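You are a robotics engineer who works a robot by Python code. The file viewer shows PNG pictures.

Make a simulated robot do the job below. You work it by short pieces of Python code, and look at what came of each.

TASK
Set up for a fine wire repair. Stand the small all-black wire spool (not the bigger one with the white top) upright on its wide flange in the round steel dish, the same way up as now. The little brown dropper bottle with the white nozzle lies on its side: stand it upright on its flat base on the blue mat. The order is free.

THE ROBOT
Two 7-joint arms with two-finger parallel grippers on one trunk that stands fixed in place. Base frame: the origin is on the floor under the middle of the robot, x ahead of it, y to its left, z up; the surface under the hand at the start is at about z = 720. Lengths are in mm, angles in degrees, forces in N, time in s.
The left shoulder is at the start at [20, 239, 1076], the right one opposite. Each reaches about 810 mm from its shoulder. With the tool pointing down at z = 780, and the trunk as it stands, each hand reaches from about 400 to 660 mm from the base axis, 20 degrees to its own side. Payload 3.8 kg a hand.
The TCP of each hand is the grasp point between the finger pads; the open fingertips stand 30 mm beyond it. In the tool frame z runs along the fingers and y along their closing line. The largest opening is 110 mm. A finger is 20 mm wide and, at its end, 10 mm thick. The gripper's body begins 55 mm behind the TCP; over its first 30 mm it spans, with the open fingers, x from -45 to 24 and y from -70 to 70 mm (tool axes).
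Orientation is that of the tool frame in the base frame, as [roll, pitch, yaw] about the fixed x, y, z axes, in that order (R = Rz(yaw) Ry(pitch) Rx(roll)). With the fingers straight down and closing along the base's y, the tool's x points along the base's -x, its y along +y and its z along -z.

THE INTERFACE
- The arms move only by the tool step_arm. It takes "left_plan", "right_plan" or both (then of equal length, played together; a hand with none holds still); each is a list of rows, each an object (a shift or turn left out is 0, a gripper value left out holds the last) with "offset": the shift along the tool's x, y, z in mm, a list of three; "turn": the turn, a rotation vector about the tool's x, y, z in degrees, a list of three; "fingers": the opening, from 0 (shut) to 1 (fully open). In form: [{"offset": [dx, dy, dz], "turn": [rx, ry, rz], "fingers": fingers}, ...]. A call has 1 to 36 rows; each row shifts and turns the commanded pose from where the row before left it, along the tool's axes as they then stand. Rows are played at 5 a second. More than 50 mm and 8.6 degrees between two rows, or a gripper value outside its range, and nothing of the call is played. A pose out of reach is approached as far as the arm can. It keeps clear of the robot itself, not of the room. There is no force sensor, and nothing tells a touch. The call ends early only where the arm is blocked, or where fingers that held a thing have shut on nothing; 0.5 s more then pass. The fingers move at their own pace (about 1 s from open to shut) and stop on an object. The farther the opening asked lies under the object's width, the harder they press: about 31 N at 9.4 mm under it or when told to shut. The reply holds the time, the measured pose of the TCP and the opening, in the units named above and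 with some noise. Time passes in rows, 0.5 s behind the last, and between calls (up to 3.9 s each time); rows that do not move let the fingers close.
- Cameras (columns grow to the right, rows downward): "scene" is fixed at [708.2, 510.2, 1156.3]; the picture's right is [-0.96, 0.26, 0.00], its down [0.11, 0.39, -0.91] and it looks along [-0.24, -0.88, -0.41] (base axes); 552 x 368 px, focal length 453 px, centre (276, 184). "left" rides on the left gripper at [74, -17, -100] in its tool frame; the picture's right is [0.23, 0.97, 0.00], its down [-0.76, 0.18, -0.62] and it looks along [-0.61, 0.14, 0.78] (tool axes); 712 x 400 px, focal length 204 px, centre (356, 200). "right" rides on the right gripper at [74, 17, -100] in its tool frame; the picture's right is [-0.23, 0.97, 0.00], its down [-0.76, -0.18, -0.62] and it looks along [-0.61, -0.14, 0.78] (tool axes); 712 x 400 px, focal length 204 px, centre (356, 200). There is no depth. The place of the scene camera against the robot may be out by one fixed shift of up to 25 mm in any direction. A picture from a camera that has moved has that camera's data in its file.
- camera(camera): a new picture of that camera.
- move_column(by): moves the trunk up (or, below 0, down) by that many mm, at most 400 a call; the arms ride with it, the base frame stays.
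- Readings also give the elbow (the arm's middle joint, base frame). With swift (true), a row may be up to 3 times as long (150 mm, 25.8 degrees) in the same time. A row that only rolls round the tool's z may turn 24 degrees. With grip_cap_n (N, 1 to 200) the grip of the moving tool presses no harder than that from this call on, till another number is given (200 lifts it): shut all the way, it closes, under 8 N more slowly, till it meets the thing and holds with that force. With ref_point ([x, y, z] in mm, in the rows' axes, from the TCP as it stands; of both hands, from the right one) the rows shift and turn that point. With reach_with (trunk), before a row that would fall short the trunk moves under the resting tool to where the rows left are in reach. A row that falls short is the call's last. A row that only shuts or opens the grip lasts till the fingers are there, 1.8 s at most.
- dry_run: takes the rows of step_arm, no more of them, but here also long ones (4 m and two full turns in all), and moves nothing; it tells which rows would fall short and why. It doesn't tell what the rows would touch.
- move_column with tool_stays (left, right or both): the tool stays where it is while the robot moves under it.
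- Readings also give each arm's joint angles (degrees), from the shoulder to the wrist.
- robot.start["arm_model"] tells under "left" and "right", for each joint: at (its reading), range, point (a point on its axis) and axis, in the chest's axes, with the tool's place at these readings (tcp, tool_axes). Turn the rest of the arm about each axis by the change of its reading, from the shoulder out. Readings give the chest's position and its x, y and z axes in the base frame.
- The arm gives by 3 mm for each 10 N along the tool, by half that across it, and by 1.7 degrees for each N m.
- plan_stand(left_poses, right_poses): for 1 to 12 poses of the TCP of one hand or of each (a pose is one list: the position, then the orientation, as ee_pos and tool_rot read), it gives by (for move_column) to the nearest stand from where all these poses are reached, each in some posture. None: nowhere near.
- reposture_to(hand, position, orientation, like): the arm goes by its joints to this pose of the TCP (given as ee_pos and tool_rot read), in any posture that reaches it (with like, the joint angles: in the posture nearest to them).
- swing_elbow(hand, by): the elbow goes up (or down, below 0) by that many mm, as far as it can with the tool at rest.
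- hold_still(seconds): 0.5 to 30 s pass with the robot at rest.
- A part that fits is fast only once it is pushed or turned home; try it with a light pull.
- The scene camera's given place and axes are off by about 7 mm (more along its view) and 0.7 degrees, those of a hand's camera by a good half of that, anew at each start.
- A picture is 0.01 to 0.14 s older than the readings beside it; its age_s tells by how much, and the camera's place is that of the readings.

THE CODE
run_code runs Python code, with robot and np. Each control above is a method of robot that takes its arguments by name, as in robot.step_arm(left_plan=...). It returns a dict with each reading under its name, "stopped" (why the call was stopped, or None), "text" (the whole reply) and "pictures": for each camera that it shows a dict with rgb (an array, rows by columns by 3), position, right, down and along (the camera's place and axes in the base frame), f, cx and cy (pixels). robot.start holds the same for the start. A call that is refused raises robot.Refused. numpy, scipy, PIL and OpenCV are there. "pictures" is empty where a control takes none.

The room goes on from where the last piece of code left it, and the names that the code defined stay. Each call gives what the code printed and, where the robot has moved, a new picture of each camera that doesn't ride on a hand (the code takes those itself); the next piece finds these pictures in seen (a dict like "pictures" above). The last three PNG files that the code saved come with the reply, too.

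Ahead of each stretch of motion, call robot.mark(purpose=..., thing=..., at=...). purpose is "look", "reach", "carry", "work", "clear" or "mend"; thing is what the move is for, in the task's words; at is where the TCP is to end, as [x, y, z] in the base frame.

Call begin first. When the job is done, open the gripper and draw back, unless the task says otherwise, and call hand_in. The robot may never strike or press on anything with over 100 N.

Request:
begin()

```text
The code runs in /workdir/runs/start0.
t: 0.0
left_ee_pos: [355.3, -34.3, 1010.7]
left_tool_rot: [180.0, 0.0, -180.0]
left_grip_width: 109.8
left_joint angles: [87.4, 4.3, -64.7, 98.5, 91.1, -115.2, 93.9]
left_elbow: [344.7, 236.8, 1075.6]
right_ee_pos: [402.4, -445.2, 973.7]
right_tool_rot: [-180.0, 0.1, -179.9]
right_grip_width: 110.2
right_joint angles: [64.1, 69.9, -41.3, 100.1, 85.1, -115.2, 25.4]
right_elbow: [147.6, -534.3, 1042.5]
trunk travel left (down, up): [-173.0, 397.0]
chest position: [0.1, -0.6, 1075.6]
chest axes: [[1.0, 0.0002, 0.0], [-0.0002, 1.0, 0.0], [0.0, 0.0, 1.0]]
at 0 s; pictures: scene
```

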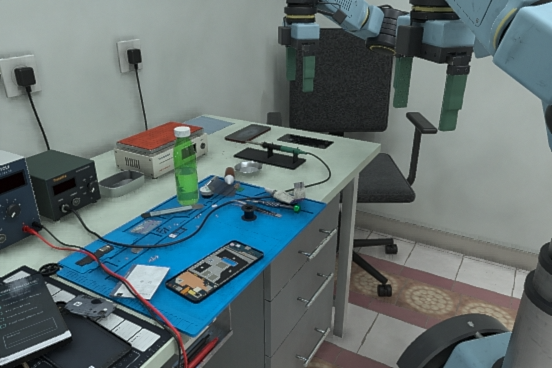

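```python
from PIL import Image
import json
def save(p,name,scale=2,crop=None):
    im=Image.fromarray(p['rgb'].astype(np.uint8))
    if crop: im=im.crop(crop)
    im=im.resize((int(im.width*scale),int(im.height*scale)),Image.LANCZOS)
    im.save(name)
def cam(n):
    r=robot.camera(camera=n)
    return r['pictures'][n]
S0=cam('scene');L0=cam('left');R0=cam('right')
for p in (S0,L0,R0):
    print({k:v for k,v in p.items() if k!='rgb'})
save(S0,'s.png',5,(130,110,350,250));save(L0,'l.png',2);save(R0,'r.png',2)
print(robot.start.keys()); print(robot.start['arm_model'])
```

```text
{'position': array([ 708.2,  510.2, 1156.3]), 'right': array([-0.9649,  0.2626,  0.    ]), 'down': array([ 0.107 ,  0.393 , -0.9133]), 'along': array([-0.2399, -0.8812, -0.4073]), 'f': 452.9, 'cx': 276.0, 'cy': 184.0, 'age_s': 0.075}
{'position': array([ 281.7,  -50.9, 1111.3]), 'right': array([-2.267e-01,  9.740e-01, -3.000e-04]), 'down': array([0.762 , 0.1776, 0.6227]), 'along': array([ 0.6066,  0.1409, -0.7824]), 'f': 203.5, 'cx': 356.0, 'cy': 200.0, 'age_s': 0.045}
{'position': array([ 331.2, -427.8, 1074.8]), 'right': array([ 2.262e-01,  9.741e-01, -4.000e-04]), 'down': array([ 0.7626, -0.1769,  0.6222]), 'along': array([ 0.606 , -0.141 , -0.7829]), 'f': 203.5, 'cx': 356.0, 'cy': 200.0, 'age_s': 0.048}
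dict_keys(['stopped', 'text', 't', 'left_ee_pos', 'left_tool_rot', 'left_grip_width', 'left_joint angles', 'left_elbow', 'right_ee_pos', 'right_tool_rot', 'right_grip_width', 'right_joint angles', 'right_elbow', 'trunk travel left (down, up)', 'chest position', 'chest axes', 'pictures', 'arm_model'])
{'left': {'at': [87.36, 4.27, -64.74, 98.47, 91.08, -115.17, 93.87], 'range': [[-66.0, 170.0], [-23.0, 147.0], [-147.0, 147.0], [2.0, 144.0], [-164.0, 164.0], [-115.0, 115.0], [-172.0, 172.0]], 'point': [[20.0, 169.8, 0.0], [20.0, 238.8, 0.0], [116.3, 246.0, -4.4], [343.7, 236.1, -2.3], [367.5, 148.4, 38.7], [355.2, -34.4, 124.8], [355.2, -34.4, 69.8]], 'axis': [[0.0, -1.0, 0.0], [0.046, 0.0, 0.9989], [-0.9962, -0.0744, 0.0459], [-0.0099, -0.4255, -0.9049], [0.0608, 0.903, -0.4253], [-0.9977, 0.0672, 0.0001], [0.0001, 0.0, 1.0]], 'slides': [False, False, False, False, False, False, False], 'tcp': [355.1, -34.4, -65.2], 'tool_axes': [[-1.0, -0.0002, 0.0001], [-0.0002, 1.0, 0.0], [-0.0001, 0.0, -1.0]]}, 'right': {'at': [64.06, 69.85, -41.3, 100.14, 85.08, -115.17, 25.39], 'range': [[-66.0, 170.0], [-23.0, 147.0], [-147.0, 147.0], [2.0, 144.0], [-164.0, 164.0], [-115.0, 115.0], [-172.0, 172.0]], 'point': [[20.0, -169.8, 0.0], [20.0, -238.8, 0.0], [50.0, -329.6, -14.6], [146.1, -534.8, -36.6], [237.5, -523.9, 1.5], [403.0, -445.1, 87.5], [403.0, -445.2, 32.5]], 'axis': [[0.0, -1.0, 0.0], [-0.4374, 0.0, -0.8992], [0.3097, -0.9388, -0.1507], [-0.3455, -0.2587, 0.9021], [0.8175, 0.389, 0.4247], [0.4294, -0.9031, 0.0006], [-0.0004, -0.0008, -1.0]], 'slides': [False, False, False, False, False, False, False], 'tcp': [402.9, -445.3, -102.5], 'tool_axes': [[-1.0, -0.0008, 0.0004], [-0.0008, 1.0, -0.0008], [-0.0004, -0.0008, -1.0]]}}
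at 0 s; pictures: s.png, l.png, r.png
```

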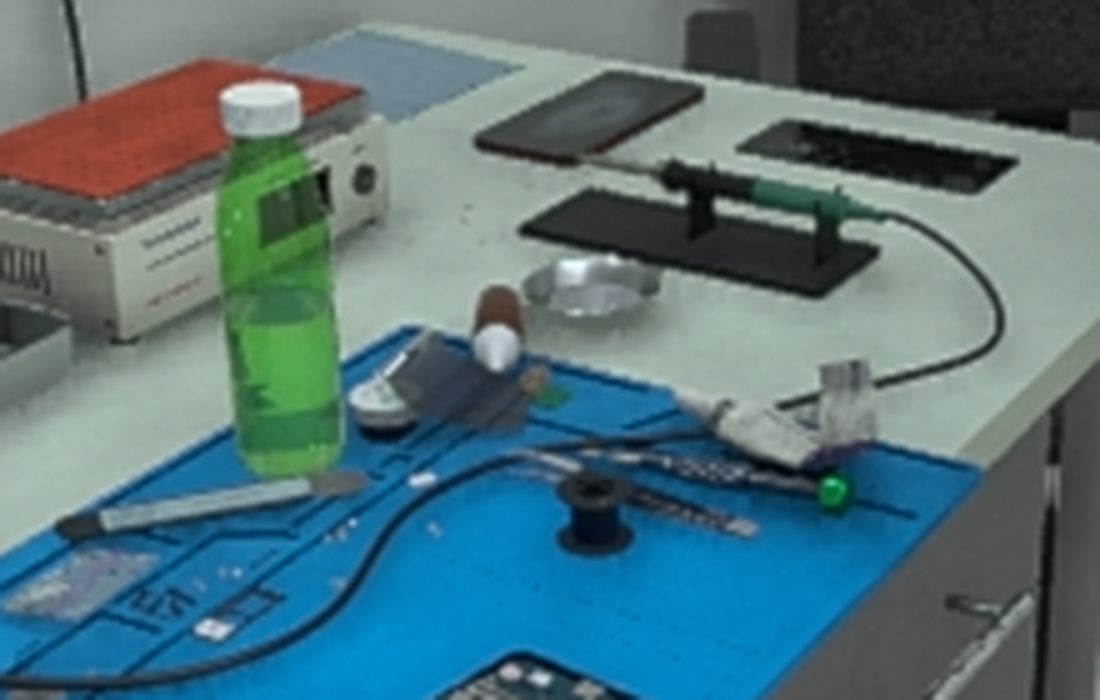

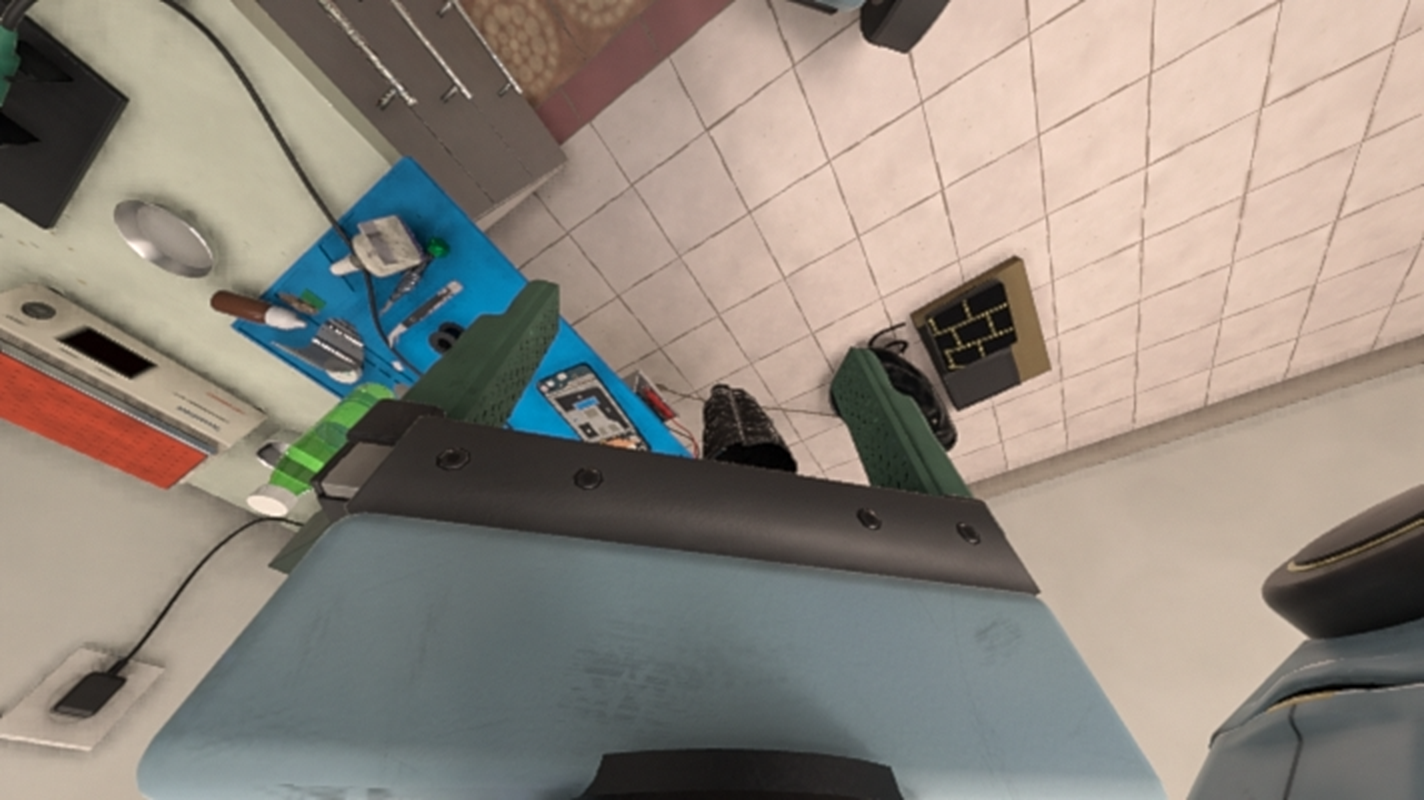

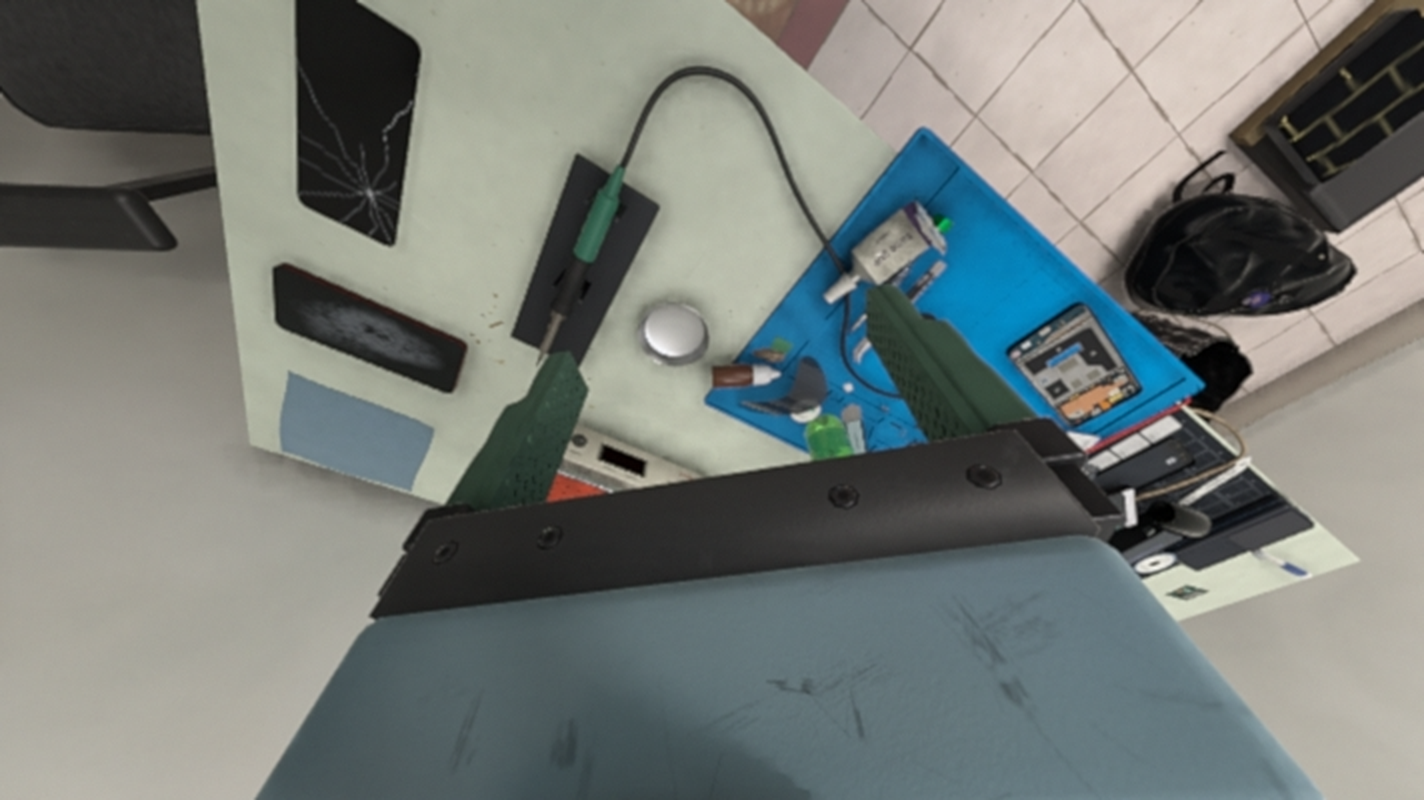

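```python
def ray(p,u,v):
    d=p['along']+p['right']*(u-p['cx'])/p['f']+p['down']*(v-p['cy'])/p['f']
    return np.array(p['position'],float),d/np.linalg.norm(d)
def onz(p,u,v,z):
    o,d=ray(p,u,v); return o+d*(z-o[2])/d[2]
def proj(p,X):
    d=np.array(X,float)-p['position']; z=d@p['along']
    return np.array([p['cx']+p['f']*(d@p['right'])/z,p['cy']+p['f']*(d@p['down'])/z])
def tri(obs):
    A=np.zeros((3,3));b=np.zeros(3)
    for p,u,v in obs:
        o,d=ray(p,u,v);M=np.eye(3)-np.outer(d,d);A+=M;b+=M@o
    X=np.linalg.solve(A,b)
    return X,[np.round(proj(p,X)-[u,v],1) for p,u,v in obs]
from PIL import ImageDraw
def zoom(p,name,box,scale=8,step=10,marks=None):
    im=Image.fromarray(p['rgb'].astype(np.uint8)).crop(box)
    im=im.resize((im.width*scale,im.height*scale),Image.BICUBIC)
    d=ImageDraw.Draw(im)
    for u in range((box[0]//step+1)*step,box[2],step):
        x=(u-box[0])*scale; d.line([(x,0),(x,8)],fill=(255,255,0)); d.text((x+2,8),str(u),fill=(255,255,0))
    for v in range((box[1]//step+1)*step,box[3],step):
        y=(v-box[1])*scale; d.line([(0,y),(8,y)],fill=(255,255,0)); d.text((10,y-4),str(v),fill=(255,255,0))
    if marks is not None:
        for X in marks:
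            u,v=proj(p,X); x=(u-box[0])*scale;y=(v-box[1])*scale
            d.ellipse([x-1.5,y-1.5,x+1.5,y+1.5],fill=(255,0,255))
    im.save(name)
np.set_printoptions(precision=1,suppress=True)
zoom(S0,'s.png',(185,145,315,235),9)
zoom(L0,'l.png',(45,85,255,215),6)
zoom(R0,'r.png',(310,110,480,235),7)
```

```text
at 0 s; pictures: s.png, l.png, r.png
```

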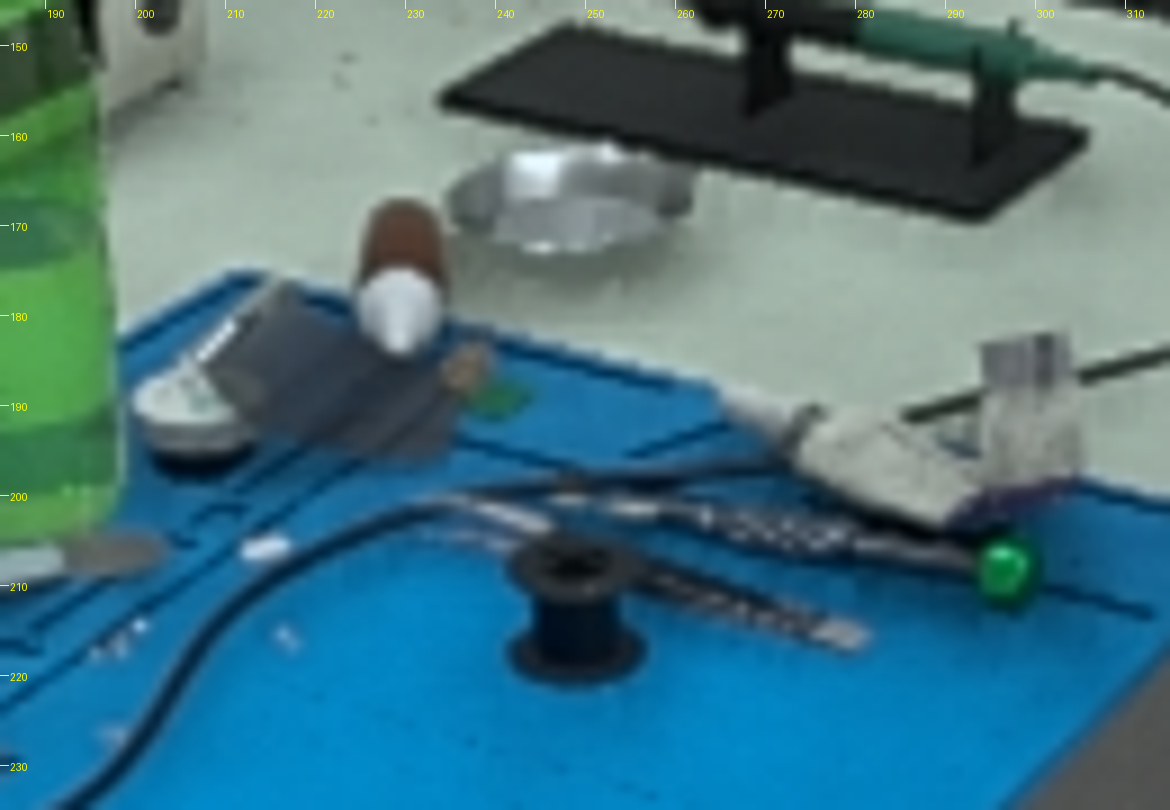

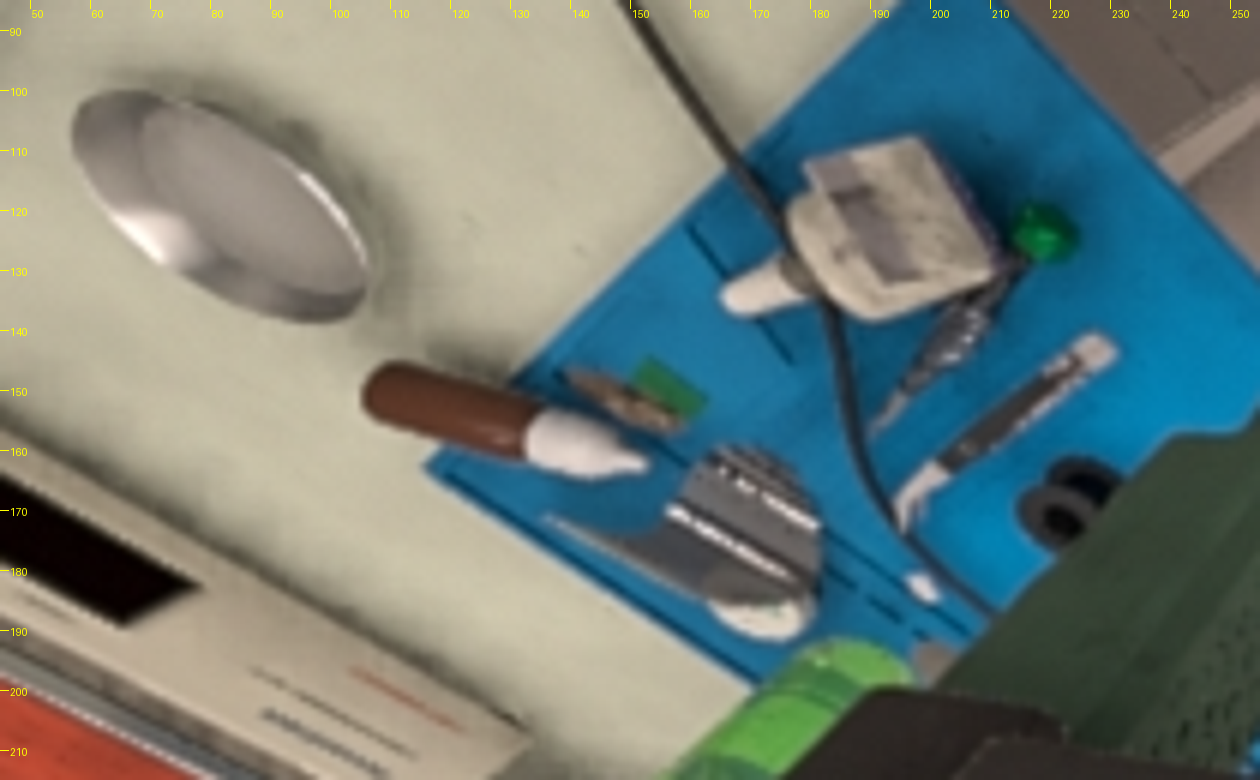

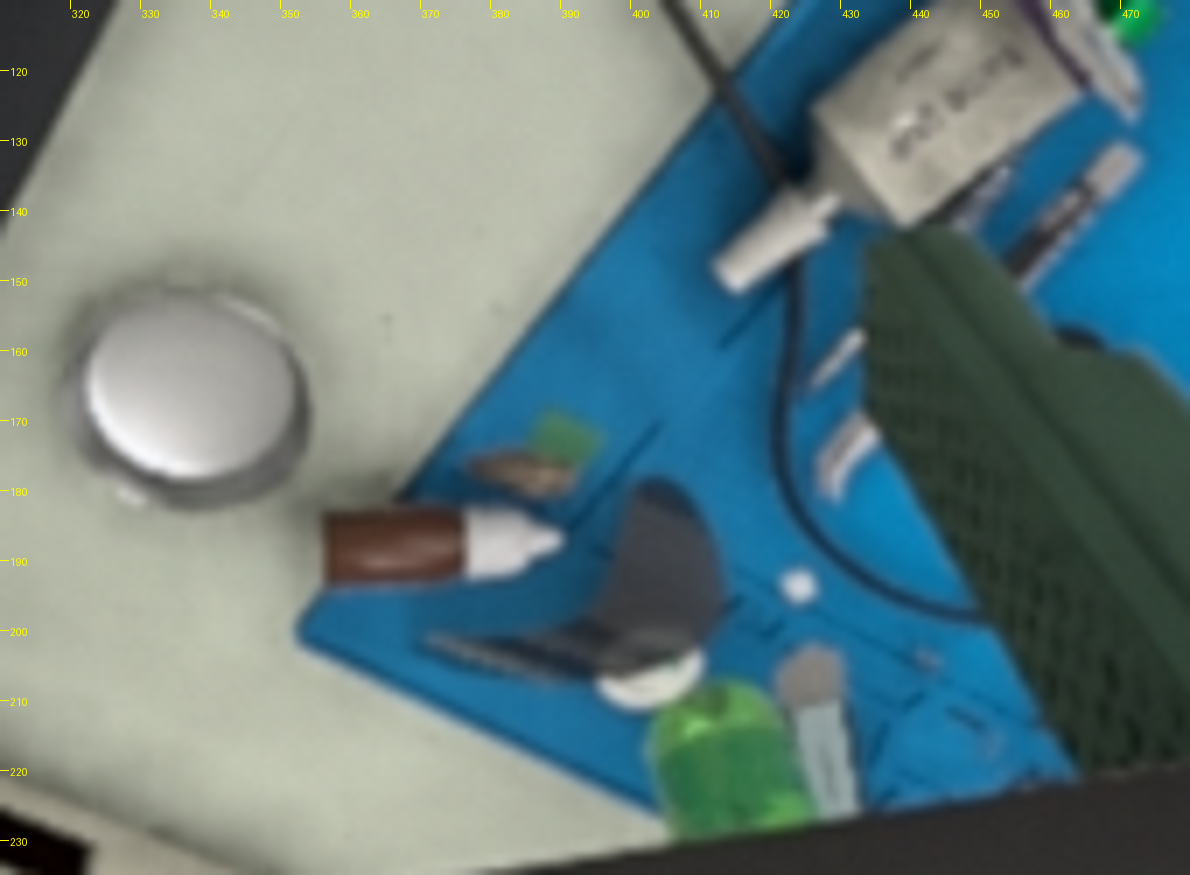

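```python
F={'tip':[(229.5,183),(152.8,162.2),(390.3,187)],
'base':[(229.8,171),(108.5,150),(356,188.2)],
'matfar':[(211,175),(115.5,162.5),(352,200.5)],
'ball':[(296.5,208.5),(219,123.5),(471.7,112.5)],
'dish':[(248.3,167),(82,119.3),(336.5,166.8)],
'spooltop':[(248.5,207.8),(221.5,171),None],
'white':[(214.3,205.7),(198.8,182.7),(424,193.5)],
'glue':[(265.5,189),(166,134.8),(413,149.5)],
'matnear':[(326,203.4),(204,78),(461.5,63)],
'gcap':[(182,129),(133,250),None],
'bigspool':[(206.5,189),(171.5,186.5),(403,206)],
}
for k,v in F.items():
    obs=[(p,*uv) for p,uv in zip((S0,L0,R0),v) if uv]
    X,e=tri(obs); print(k,X,e)
    if len(obs)==3: print('    LR',*tri(obs[1:]))
save(S0,'s.png',2.5)
```

```text
tip [ 567.4 -411.2  743.7] [array([-0.9,  0.8]), array([-3. ,  0.5]), array([ 1.2, -1.7])]
    LR [ 573.7 -413.7  735.8] [array([-0.1,  1.1]), array([-0.2, -1.1])]
base [ 554.3 -478.6  746.2] [array([-0.6,  0.2]), array([-1.6,  0.2]), array([ 0.6, -1.1])]
    LR [ 557.7 -480.8  742.3] [array([-0.1,  0.7]), array([-0.1, -0.7])]
matfar [ 595.5 -497.4  731.1] [array([0.1, 0.8]), array([-1.8,  0.7]), array([ 0.3, -0.5])]
    LR [ 598.4 -499.3  726.6] [array([-0.1,  0.6]), array([-0.1, -0.6])]
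ball [ 457.4 -268.   736.7] [array([-1.9,  0.5]), array([-1.5,  0.4]), array([ 2. , -3.5])]
    LR [ 461.3 -268.7  731.4] [array([0. , 1.5]), array([-0.2, -1.7])]
dish [ 503.5 -503.8  739.9] [array([-0.3,  0.7]), array([-2.7,  0.3]), array([ 0.7, -1. ])]
    LR [ 507.1 -507.   733.7] [array([0.1, 0.8]), array([-0.2, -0.7])]
spooltop [ 551.2 -270.6  750. ] [array([0.3, 0.3]), array([-0.3,  0.3])]
white [ 612.6 -343.1  727.2] [array([-1.2,  0.4]), array([-1.8,  0.1]), array([ 1.1, -1.4])]
    LR [ 618.7 -344.3  721.2] [array([-0.1,  0.7]), array([-0.1, -0.7])]
glue [ 497.5 -363.4  743.3] [array([-1.5,  0.2]), array([-1.7, -0.1]), array([ 1.2, -2.1])]
    LR [ 501.7 -365.   738.4] [array([-0. ,  0.9]), array([-0.2, -0.9])]
matnear [ 387.5 -284.8  729. ] [array([-2.1,  1.3]), array([-3. , -0.6]), array([ 3.3, -4.2])]
    LR [ 391.4 -285.6  720.1] [array([0.2, 1.2]), array([-0.1, -1.3])]
gcap [ 659.9 -371.3  887. ] [array([0.8, 1.7]), array([-2. ,  1.8])]
bigspool [ 621.6 -391.1  745.2] [array([-1.1,  0.5]), array([-2.4,  0.1]), array([ 1.2, -1.3])]
    LR [ 628.7 -393.3  738.3] [array([-0.2,  0.7]), array([-0.1, -0.7])]
at 0 s; pictures: s.png
```

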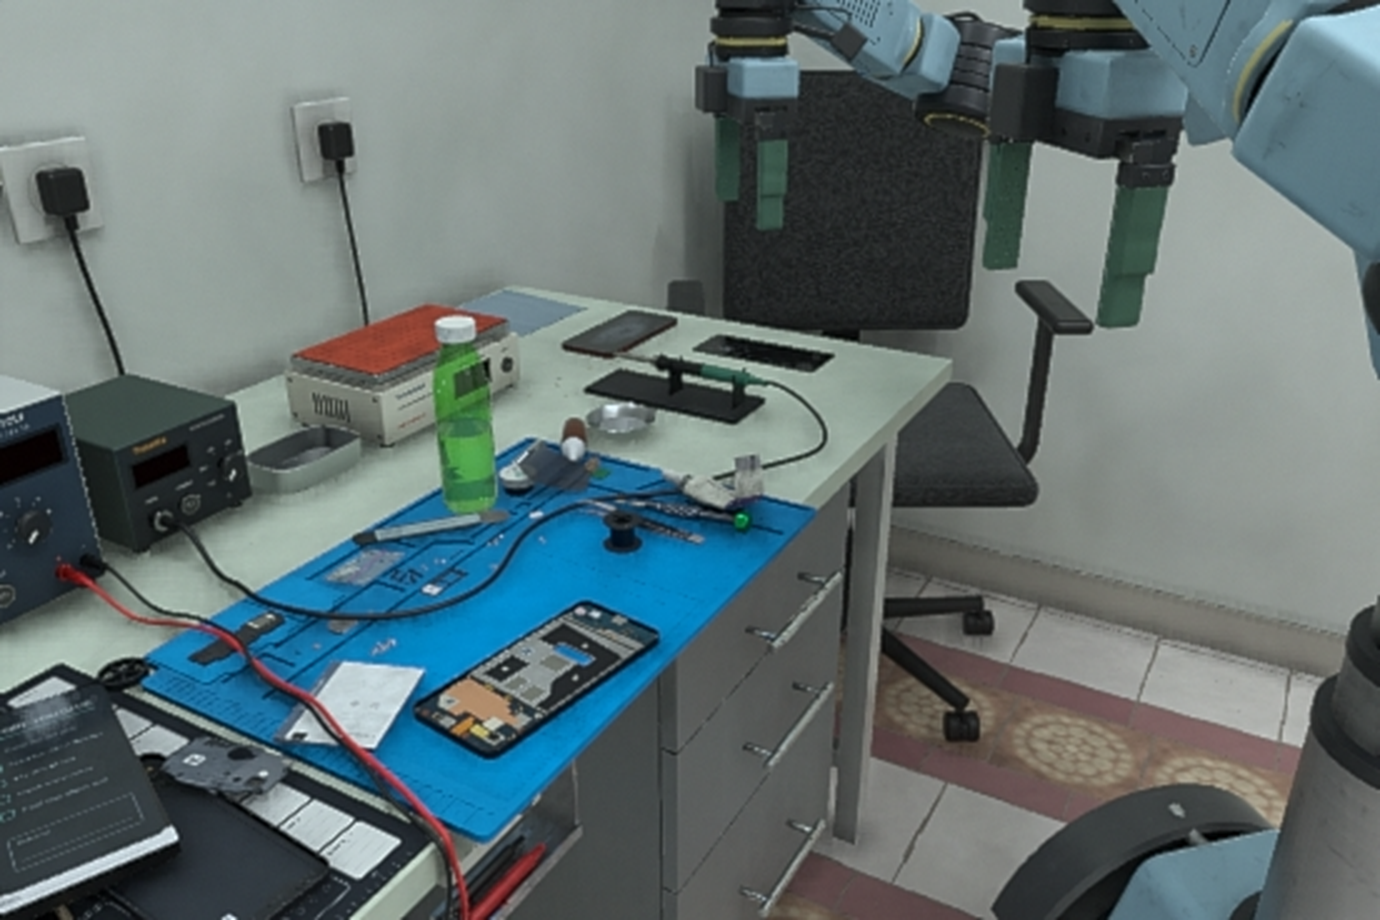

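```python
from scipy.spatial.transform import Rotation as Rot
def Rm(rpy): return Rot.from_euler('xyz',rpy,degrees=True).as_matrix()
def rpy(R): return Rot.from_matrix(R).as_euler('xyz',degrees=True)
def avgcam(n,k=8):
    ps=[cam(n) for i in range(k)]
    p=dict(ps[0]); p['rgb']=np.mean([q['rgb'].astype(float) for q in ps],0)
    for key in ('position','right','down','along'): p[key]=np.mean([q[key] for q in ps],0)
    return p
r=robot.camera(camera='right'); print(r['text'], r.keys())
S0=avgcam('scene');L0=avgcam('left');R0=avgcam('right')
st=robot.start
def toolpts(pos,rot,pts): return [np.array(pos)+Rm(rot)@np.array(q,float) for q in pts]
pts=[(x,y,30) for x in(-10,10) for y in(-65,-55,55,65)]+[(x,y,z) for x in(-45,24) for y in(-70,70) for z in(-55,-85)]
mR=toolpts(st['right_ee_pos'],st['right_tool_rot'],pts+[(74,17,-100),(0,0,-190)])
mL=toolpts(st['left_ee_pos'],st['left_tool_rot'],pts+[(74,-17,-100)])
zoom(S0,'s.png',(265,0,385,105),8,marks=mR)
zoom(S0,'s2.png',(375,0,515,145),7,marks=mL)
zoom(R0,'r.png',(170,120,590,330),3,step=20,marks=mR)
```

```text
taken dict_keys(['stopped', 'text', 'taken', 'pictures'])
at 0 s; pictures: s.png, s2.png, r.png
```

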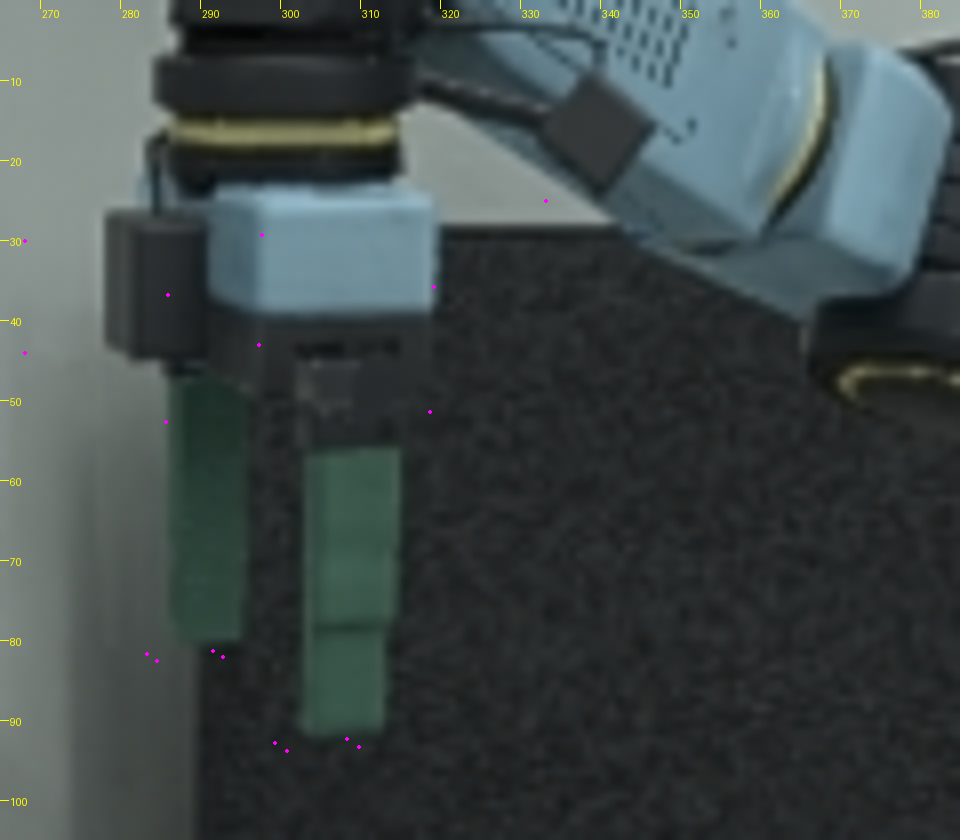

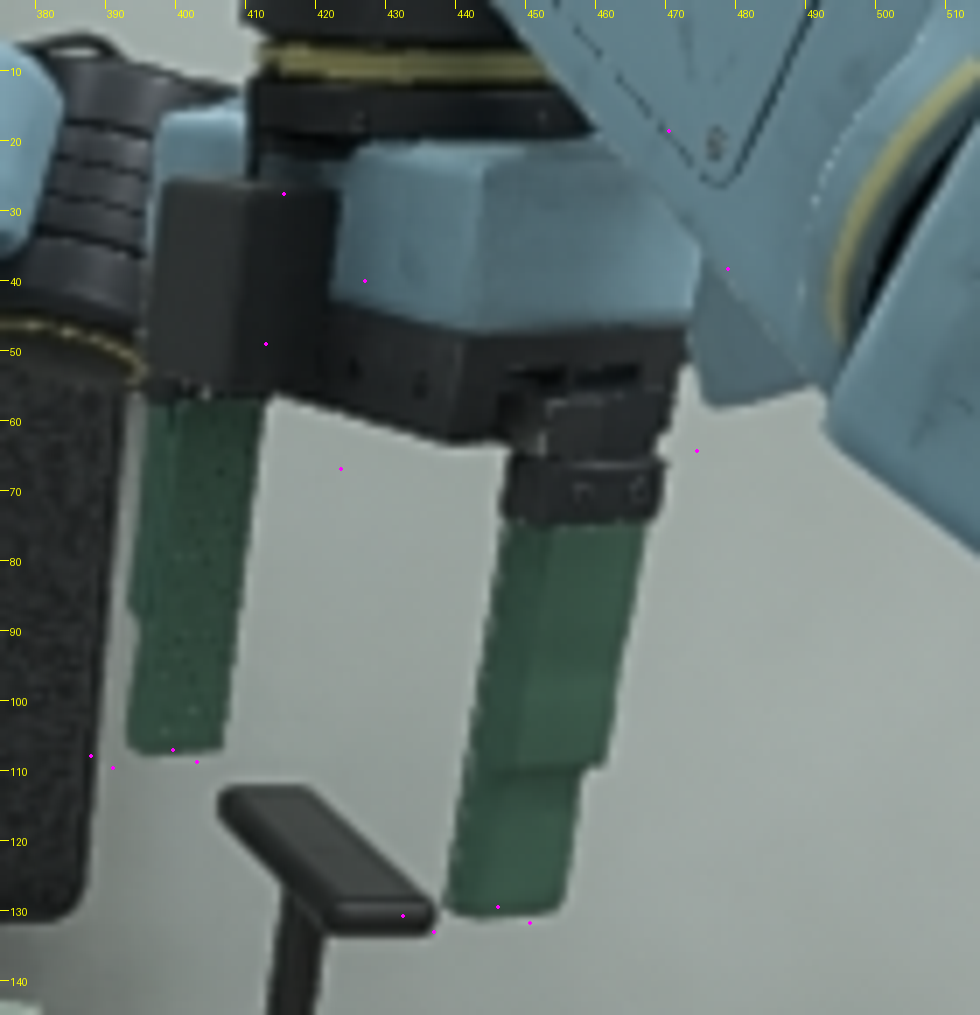

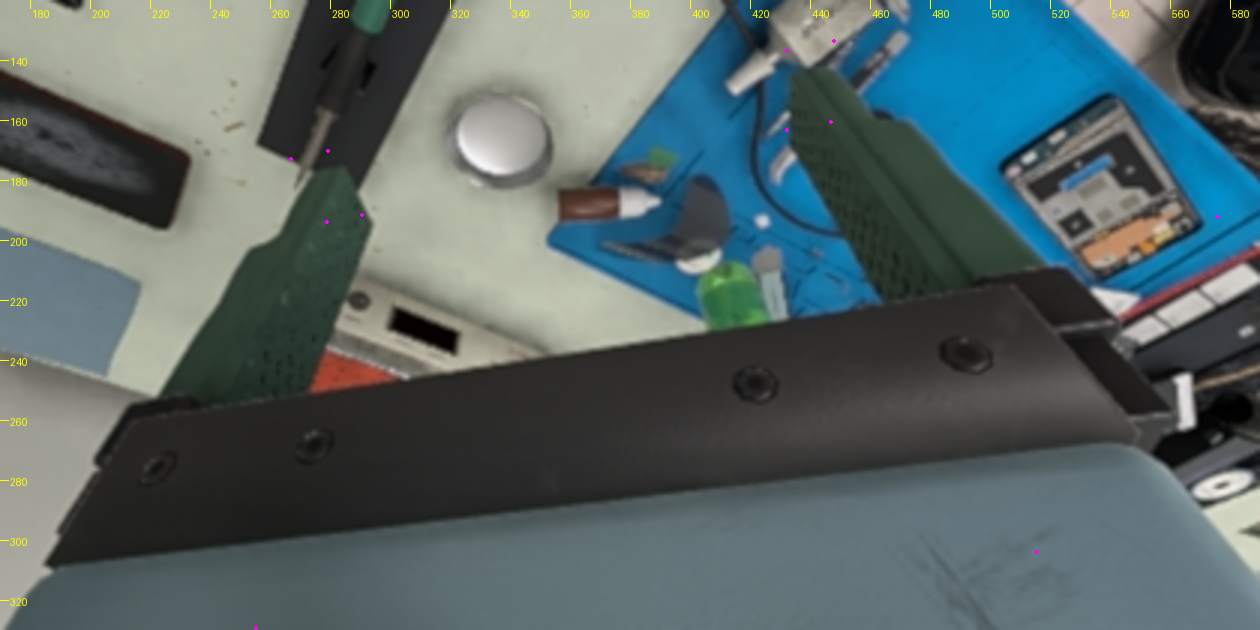

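```python
def zoomim(p,box,scale=8,step=10,marks=None,gamma=1.0):
    q=dict(p); q['rgb']=255*(np.clip(p['rgb'],0,255)/255.)**gamma
    zoom(q,'/tmp/_z.bmp',box,scale,step,marks); return Image.open('/tmp/_z.bmp').copy()
def hcat(ims,name):
    W=sum(i.width for i in ims);H=max(i.height for i in ims)
    o=Image.new('RGB',(W,H));x=0
    for i in ims:o.paste(i,(x,0));x+=i.width
    o.save(name)
hcat([zoomim(R0,(245,165,305,225),11,5,gamma=.6),zoomim(R0,(422,132,482,192),11,5,gamma=.6)],'r.png')
hcat([zoomim(L0,(232,130,292,190),11,5,gamma=.6),zoomim(L0,(405,162,465,222),11,5,gamma=.6)],'l.png')
```

```text
at 0 s; pictures: r.png, l.png
```

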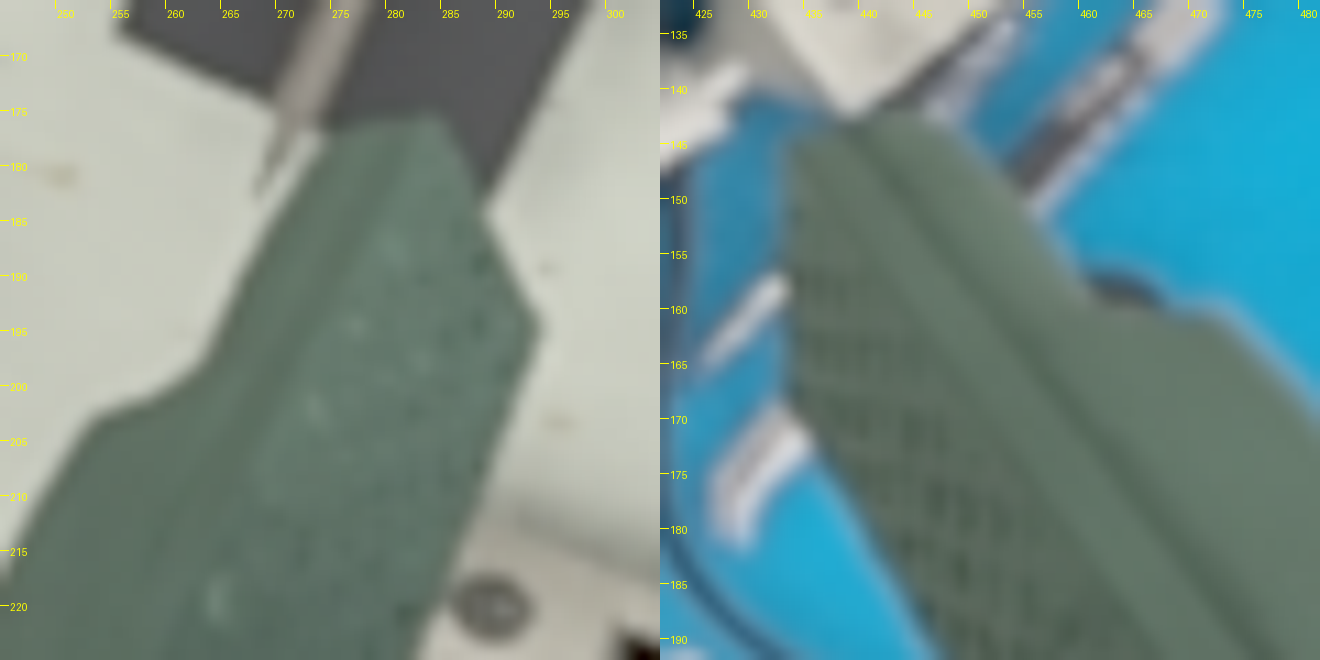

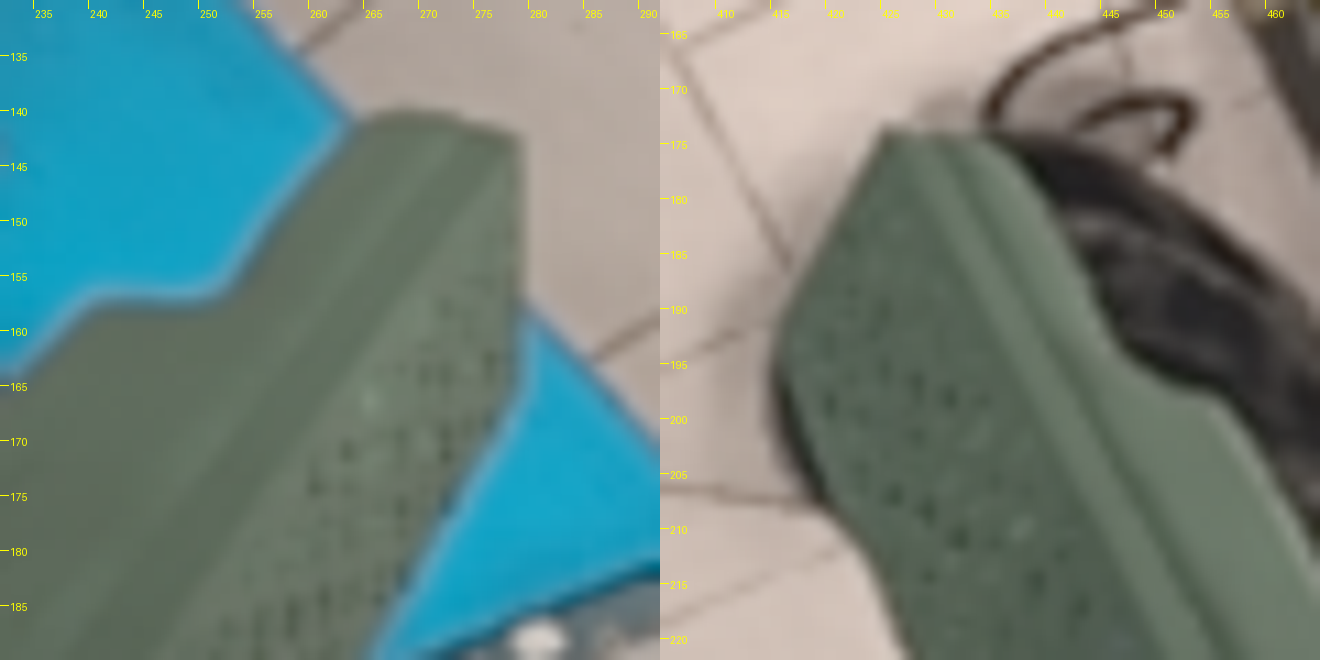

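```python
from scipy.optimize import least_squares
def corr(p,c):
    B=np.array([p['right'],p['down'],p['along']]).T
    U,_,Vt=np.linalg.svd(B);B=U@Vt
    q=dict(p); q['position']=p['position']+B@c[:3]
    B2=B@Rot.from_rotvec(np.radians(c[3:6])).as_matrix()
    q['right'],q['down'],q['along']=B2.T
    return q
V={'S0':('scene',S0),'L0':('left',L0),'R0':('right',R0)}
OBS=[]
for k,v in F.items():
    for n,uv in zip(('S0','L0','R0'),v):
        if uv: OBS.append((k,n,uv,1.5 if k in('base','bigspool','gcap') else 0.6))
def nomcam(side):
    s=1 if side=='right' else -1
    al=np.array([-0.6064,-0.141*s,0.7826]);ri=np.array([-0.2265*s,0.974,0]);al/=np.linalg.norm(al);ri-=al*(al@ri);ri/=np.linalg.norm(ri)
    return dict(position=np.array([73.5,17.1*s,-100.4]),right=ri,down=np.cross(al,ri),along=al,f=203.5,cx=356.,cy=200.)
for side,P in(('left',L0),('right',R0)):
    Rt=Rm(st[side+'_tool_rot']); print(side,Rt.T@(P['position']-st[side+'_ee_pos']),np.round(1000*Rt.T@P['along']),np.round(1000*Rt.T@P['right']))
print([cam('right')['position'] for i in range(5)])
print(st['right_ee_pos'],st['right_tool_rot'])
```

```text
left [  73.6  -16.6 -100.6] [-607.  141.  782.] [227. 974.   0.]
right [  71.    17.5 -101.2] [-604. -142.  784.] [-228.  974.    1.]
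[array([ 331.2, -427.8, 1074.8]), array([ 331.2, -427.8, 1074.8]), array([ 331.2, -427.8, 1074.8]), array([ 331.2, -427.8, 1074.8]), array([ 331.2, -427.8, 1074.8])]
[402.4, -445.2, 973.7] [-180.0, 0.1, -179.9]
at 0 s; pictures: none, as the robot has not moved
```

```python
def intool(P,pos,Rt):
    q=dict(P); q['position']=Rt.T@(P['position']-pos)
    for k in('right','down','along'): q[k]=Rt.T@P[k]
    return q
Rdown=np.diag([-1.,1,-1])
T0={'left':(np.array([355.2,-34.4,1010.6]),Rdown),'right':(np.array([402.7,-445.3,973.4]),Rm([180,0.05,-179.93]))}
NOM={'left':intool(L0,*T0['left']),'right':intool(R0,*T0['right'])}
TIP={'right':[((1,-1),(284.8,175.3)),((-1,-1),(294.3,194.8)),((1,1),(433,144.5)),((-1,1),(433.3,168))],
     'left':[((1,-1),(279.4,142.3)),((-1,-1),(279.3,165.8)),((1,1),(425.3,173)),((-1,1),(415.3,193))]}
SCR={'right':[(222.7,275.3),(274.5,268.3),(422,248),(492,238)],'left':[(226.5,229.5),(293.5,239.3),(434.3,259.7),(483.5,266.5)]}
SC=[(T0['right'][0]+T0['right'][1]@[0,-59.5,30],(290.7,79.7)),(T0['right'][0]+T0['right'][1]@[0,59.5,30],(307.8,91.6)),
    (T0['left'][0]+Rdown@[0,-59.5,30],(400,107)),(T0['left'][0]+Rdown@[0,59.5,30],(447,129.8))]
CI={'scene':0,'left':1,'right':2}
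SAMEZ=[('matfar','matnear')]
def BA(verbose=True):
    global C,PTS,G
    names=sorted({o[0] for o in OBS if sum(1 for q in OBS if q[0]==o[0])>1})
    X0=[tri([(V[n][1],*uv) for k,n,uv,s in OBS if k==nm])[0] for nm in names]
    x0=np.r_[np.zeros(18),[8.5,30,24,-63,22,42],np.ravel(X0)]
    def res(x):
        c=x[:18].reshape(3,6);w,zt,sx,sz,y1,y2=x[18:24];X=dict(zip(names,x[24:].reshape(-1,3)))
        r=[c[0,:3]/14,c[0,3:]/.6,c[1,:3]/3,c[1,3:]/.35,c[2,:3]/3,c[2,3:]/.35,[(w-8.5)/2,(zt-30)/.7,(sx-24)/1,(sz+63)/5]]
        Vc={n:corr(p,c[CI[cn]]) for n,(cn,p) in V.items()}
        for k,n,uv,s in OBS:
            if k in X: r.append((proj(Vc[n],X[k])-uv)/s)
        for side in('left','right'):
            q=corr(NOM[side],c[CI[side]])
            for (a,b),uv in TIP[side]: r.append((proj(q,[a*w,b*55,zt])-uv)/.7)
            for y,uv in zip((-y2,-y1,y1,y2),SCR[side]): r.append((proj(q,[sx,y,sz])-uv)/1.2)
        for Xs,uv in SC: r.append((proj(Vc['S0'],Xs)-uv)/.6)
        for a,b in SAMEZ: r.append([(X[a][2]-X[b][2])/.5])
        return np.concatenate(r)
    s=least_squares(res,x0,loss='soft_l1',f_scale=2)
    C=s.x[:18].reshape(3,6);G=s.x[18:24];PTS=dict(zip(names,s.x[24:].reshape(-1,3)))
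    sd=np.sqrt(np.diag(np.linalg.inv(s.jac.T@s.jac)))
    if verbose:
        print('cost',s.cost,len(s.fun)-len(s.x));print(np.round(C,2).tolist(),G)
        for i,nm in enumerate(names):
            print(nm,PTS[nm],'sd',sd[24+3*i:27+3*i],[(n,(proj(CV(n),PTS[nm])-uv).round(1).tolist()) for k,n,uv,s_ in OBS if k==nm])
def CV(n): return corr(V[n][1],C[CI[V[n][0]]])
BA()
AM=st['arm_model']['right']
def fk(q,chest=np.array([0,0,1075.6]),full=False):
    R=np.eye(3);t=np.zeros(3);P=[]
    for i in range(7):
        a=np.array(AM['axis'][i]);a=a/np.linalg.norm(a);p=np.array(AM['point'][i])
        P.append(R@p+t+chest)
        Ri=Rot.from_rotvec(a*np.radians(q[i]-AM['at'][i])).as_matrix()
        t=t+R@(p-Ri@p);R=R@Ri
    pos=R@np.array(AM['tcp'])+t+chest;Rt=R@np.array(AM['tool_axes']).T
    return (pos,Rt,P) if full else (pos,Rt)
lo,hi=np.array(AM['range']).T
def ik(pos,Rt,q0,chest=np.array([0,0,1075.6]),w=0.02):
    q0=np.clip(q0,lo+.01,hi-.01)
    def f(q):
        p,R=fk(q,chest); return np.r_[p-pos,3*np.degrees(Rot.from_matrix(R@Rt.T).as_rotvec()),w*(q-q0)]
    s=least_squares(f,q0,bounds=(lo,hi)); return s.x,np.linalg.norm(s.fun[:6])
print(fk(np.array(st['right_joint angles']),full=True))
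```

```text
cost 14.797656197212293 68
[[-14.15, 0.88, -5.02, -0.31, 0.5, -0.33], [0.46, 0.85, -6.34, 0.01, 0.36, -0.02], [-2.69, -3.01, -3.99, -0.03, 0.16, -0.1]] [  9.5  29.9  23.5 -63.2  24.5  44.4]
ball [ 458.5 -268.5  731.4] sd [1.3 1.  1.7] [('S0', [0.1, -0.2]), ('L0', [0.1, 0.5]), ('R0', [-0.2, -0.3])]
base [ 557.5 -482.9  739.6] sd [2.6 3.  3.4] [('S0', [0.0, -0.8]), ('L0', [0.6, -0.3]), ('R0', [-0.4, 0.2])]
bigspool [ 626.3 -392.5  738.7] sd [2.9 2.7 3.2] [('S0', [-0.4, -0.1]), ('L0', [-0.2, -0.3]), ('R0', [0.3, -0.2])]
dish [ 505.9 -508.8  732.5] sd [1.5 1.6 2. ] [('S0', [0.3, -0.0]), ('L0', [0.2, -0.1]), ('R0', [-0.1, 0.4])]
gcap [ 668.1 -377.3  881.3] sd [3.3 3.9 3.1] [('S0', [0.3, 0.7]), ('L0', [-0.2, 0.5])]
glue [ 499.5 -365.2  737.4] sd [1.4 1.1 1.8] [('S0', [-0.1, -0.5]), ('L0', [0.4, -0.2]), ('R0', [-0.2, 0.1])]
matfar [ 599.8 -502.1  723.2] sd [1.8 1.7 1.7] [('S0', [0.4, 0.1]), ('L0', [0.4, -0.0]), ('R0', [-0.5, 0.4])]
matnear [ 387.6 -286.   723.1] sd [1.1 1.  1.7] [('S0', [-0.2, 0.9]), ('L0', [-1.0, -0.0]), ('R0', [0.6, 0.0])]
spooltop [ 557.1 -275.1  741.9] sd [1.8 1.6 2.2] [('S0', [0.1, 0.1]), ('L0', [-0.1, 0.1])]
tip [ 571.3 -413.4  736.8] sd [1.6 1.4 1.9] [('S0', [-0.2, 0.4]), ('L0', [-0.4, 0.2]), ('R0', [0.3, -0.3])]
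white [ 616.9 -343.6  720.9] sd [1.9 1.3 2. ] [('S0', [-0.2, -0.1]), ('L0', [-0.0, -0.2]), ('R0', [0.1, -0.0])]
(array([ 402.7, -445.8,  973.4]), array([[-1.,  0., -0.],
       [ 0.,  1., -0.],
       [ 0., -0., -1.]]), [array([  20. , -169.8, 1075.6]), array([  20. , -238.8, 1075.6]), array([  49.9, -329.6, 1061.1]), array([ 145.9, -534.9, 1039.2]), array([ 237.3, -524.1, 1077.3]), array([ 402.9, -445.6, 1163.4]), array([ 402.9, -445.7, 1108.4])])
at 0 s; pictures: none, as the robot has not moved
```

```python
import cv2
def ortho(p,z,xr,yr,sc=2,step=50,marks=None):
    xs=np.arange(xr[1],xr[0],-1/sc);ys=np.arange(yr[1],yr[0],-1/sc)
    Xg,Yg=np.meshgrid(xs,ys,indexing='ij');D=np.stack([Xg,Yg,np.full_like(Xg,z)],-1)-p['position']
    zz=D@p['along'];u=p['cx']+p['f']*(D@p['right'])/zz-.5;v=p['cy']+p['f']*(D@p['down'])/zz-.5
    im=cv2.remap(np.clip(p['rgb'],0,255).astype(np.uint8),u.astype(np.float32),v.astype(np.float32),cv2.INTER_CUBIC)
    im=Image.fromarray(im);d=ImageDraw.Draw(im)
    for x in range(int(np.ceil(xr[0]/step))*step,xr[1],step):
        for y in range(int(np.ceil(yr[0]/step))*step,yr[1],step):
            a,b=(yr[1]-y)*sc,(xr[1]-x)*sc;d.line([a-3,b,a+3,b],fill=(255,255,0));d.line([a,b-3,a,b+3],fill=(255,255,0))
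            d.text((a+2,2),str(y),fill=(255,0,0))
        d.text((2,b),str(x),fill=(255,0,0))
    if marks is not None:
        for m in marks:
            a,b=(yr[1]-m[1])*sc,(xr[1]-m[0])*sc;d.ellipse([a-1.5,b-1.5,a+1.5,b+1.5],fill=(255,0,255))
    return im
ortho(CV('S0'),722.5,(330,780),(-640,40)).save('o.png')
zh=np.array([0,0,1.])
def Rz(a): return Rot.from_euler('z',a,degrees=True).as_matrix()
def Rax(v,a): return Rot.from_rotvec(np.array(v,float)/np.linalg.norm(v)*np.radians(a)).as_matrix()
def graspR(a,t,lean,opt):
    n=np.cross(a,zh);n/=np.linalg.norm(n);up=np.cross(n,a)
    t=np.radians(t);x=opt*(np.cos(t)*a-np.sin(t)*up);z=-np.cos(t)*up-np.sin(t)*a
    return Rax(a,-lean)@np.array([x,np.cross(z,x),z]).T
def placeR(psi,t,opt):
    h=Rz(psi)@[1,0,0];t=np.radians(t)
    z=np.cos(t)*h-np.sin(t)*zh;x=opt*(np.cos(t)*zh+np.sin(t)*h)
    return np.array([x,np.cross(z,x),z]).T
def track(q,poses,chest=np.array([0,0,1075.6]),n=8):
    p0,R0_=fk(q,chest);out=[]
    for p1,R1 in poses:
        rv=Rot.from_matrix(R1@R0_.T).as_rotvec();em=0
        for s in np.linspace(0,1,n+1)[1:]:
            q,e=ik(p0+(p1-p0)*s,Rot.from_rotvec(rv*s).as_matrix()@R0_,q,chest);em=max(em,e)
        out.append((q.copy(),em,np.degrees(np.linalg.norm(rv))));p0,R0_=p1,R1
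    return out
a=np.array([.195,.981,0]);Gp=np.array([563,-455,737.])
q0=np.array(st['right_joint angles'])
for opt,yw in((1,-70),(-1,40)):
    Rg=graspR(a,30,10,opt);print('opt',opt,Rg[:,2]*100)
    o=track(q0,[(np.array([557,-275,762.]),Rz(yw*.6)@Rdown),(np.array([506,-508,762.]),Rz(yw)@Rdown),(Gp-22*Rg[:,2],Rg)])
    for x in o:print(x)
    for psi in(0,30,50,79):
        Rp=placeR(psi,30,opt)
        print(psi,track(o[-1][0],[(Gp-22*Rg[:,2]+[-30,0,80],Rg),(np.array([530,-230,750])-22*Rp[:,2],Rp)])[-1])
```

```text
opt 1 [  5.  -52.  -85.3]
(array([ 59.3,  30.6, -54.6,  66.1,  58.7, -94.8,  67.9]), np.float64(0.002193991400582671), np.float64(41.96330481629411))
(array([ 53.7,  51.1, -45.8,  58.9,  64. , -90.4,  69. ]), np.float64(0.0009218749076805563), np.float64(27.999999999999996))
(array([ 57.5,  36. , -56.2,  60.6,  30.4, -94.5, 120.5]), np.float64(0.002249558033505263), np.float64(45.96239558616488))
0 (array([  2.9,  -7.5,   4. , 112.7,  -0.8, -55.3, 172. ]), np.float64(0.007085499714403766), np.float64(108.5928946908295))
30 (array([  8.3,  32.4, -13.1, 105.7,  46.9, -45.2, 166. ]), np.float64(0.0030540297728156875), np.float64(96.32099876217006))
50 (array([ 15. ,  33.8, -11.4,  93.5,  76.9, -55.4, 132.3]), np.float64(0.003062400820602235), np.float64(91.52172018970117))
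79 (array([ 32.7,  30.5, -15.2,  66.7,  92.6, -82.8, 100.2]), np.float64(0.0027320975079396324), np.float64(90.45654040410521))
opt -1 [  5.  -52.  -85.3]
(array([ 61.6,  31.9, -59.6,  66.1,  62.4, -92.6,   3.1]), np.float64(0.002995435910332755), np.float64(24.03680125606147))
(array([ 58.3,  53.4, -56.1,  58.9,  70.5, -86.9, -39.5]), np.float64(0.001938365425768154), np.float64(16.000000000000004))
(array([ 66.3,  39.1, -75.2,  60.6,  44. , -89.6, -53. ]), np.float64(0.0007605522199505494), np.float64(47.526140679976734))
0 (array([ 21.3,  41.8, -44.7, 112.7,  -4.7, -58.4,  60.4]), np.float64(0.006621696301810353), np.float64(108.5928946908295))
30 (array([ 20.7,  51.4, -39.4, 105.7,  40.9, -29.2,  13.1]), np.float64(0.007884254391736683), np.float64(96.32099876217006))
50 (array([ 27.5,  52.4, -41.4,  93.5,  94.9, -33.2, -45.4]), np.float64(0.006631115593641615), np.float64(91.52172018970117))
79 (array([ 39.2,  41.1, -38.1,  66.7, 111.7, -70.3, -82.5]), np.float64(0.003580604018115137), np.float64(90.45654040410521))
at 0 s; pictures: o.png
```

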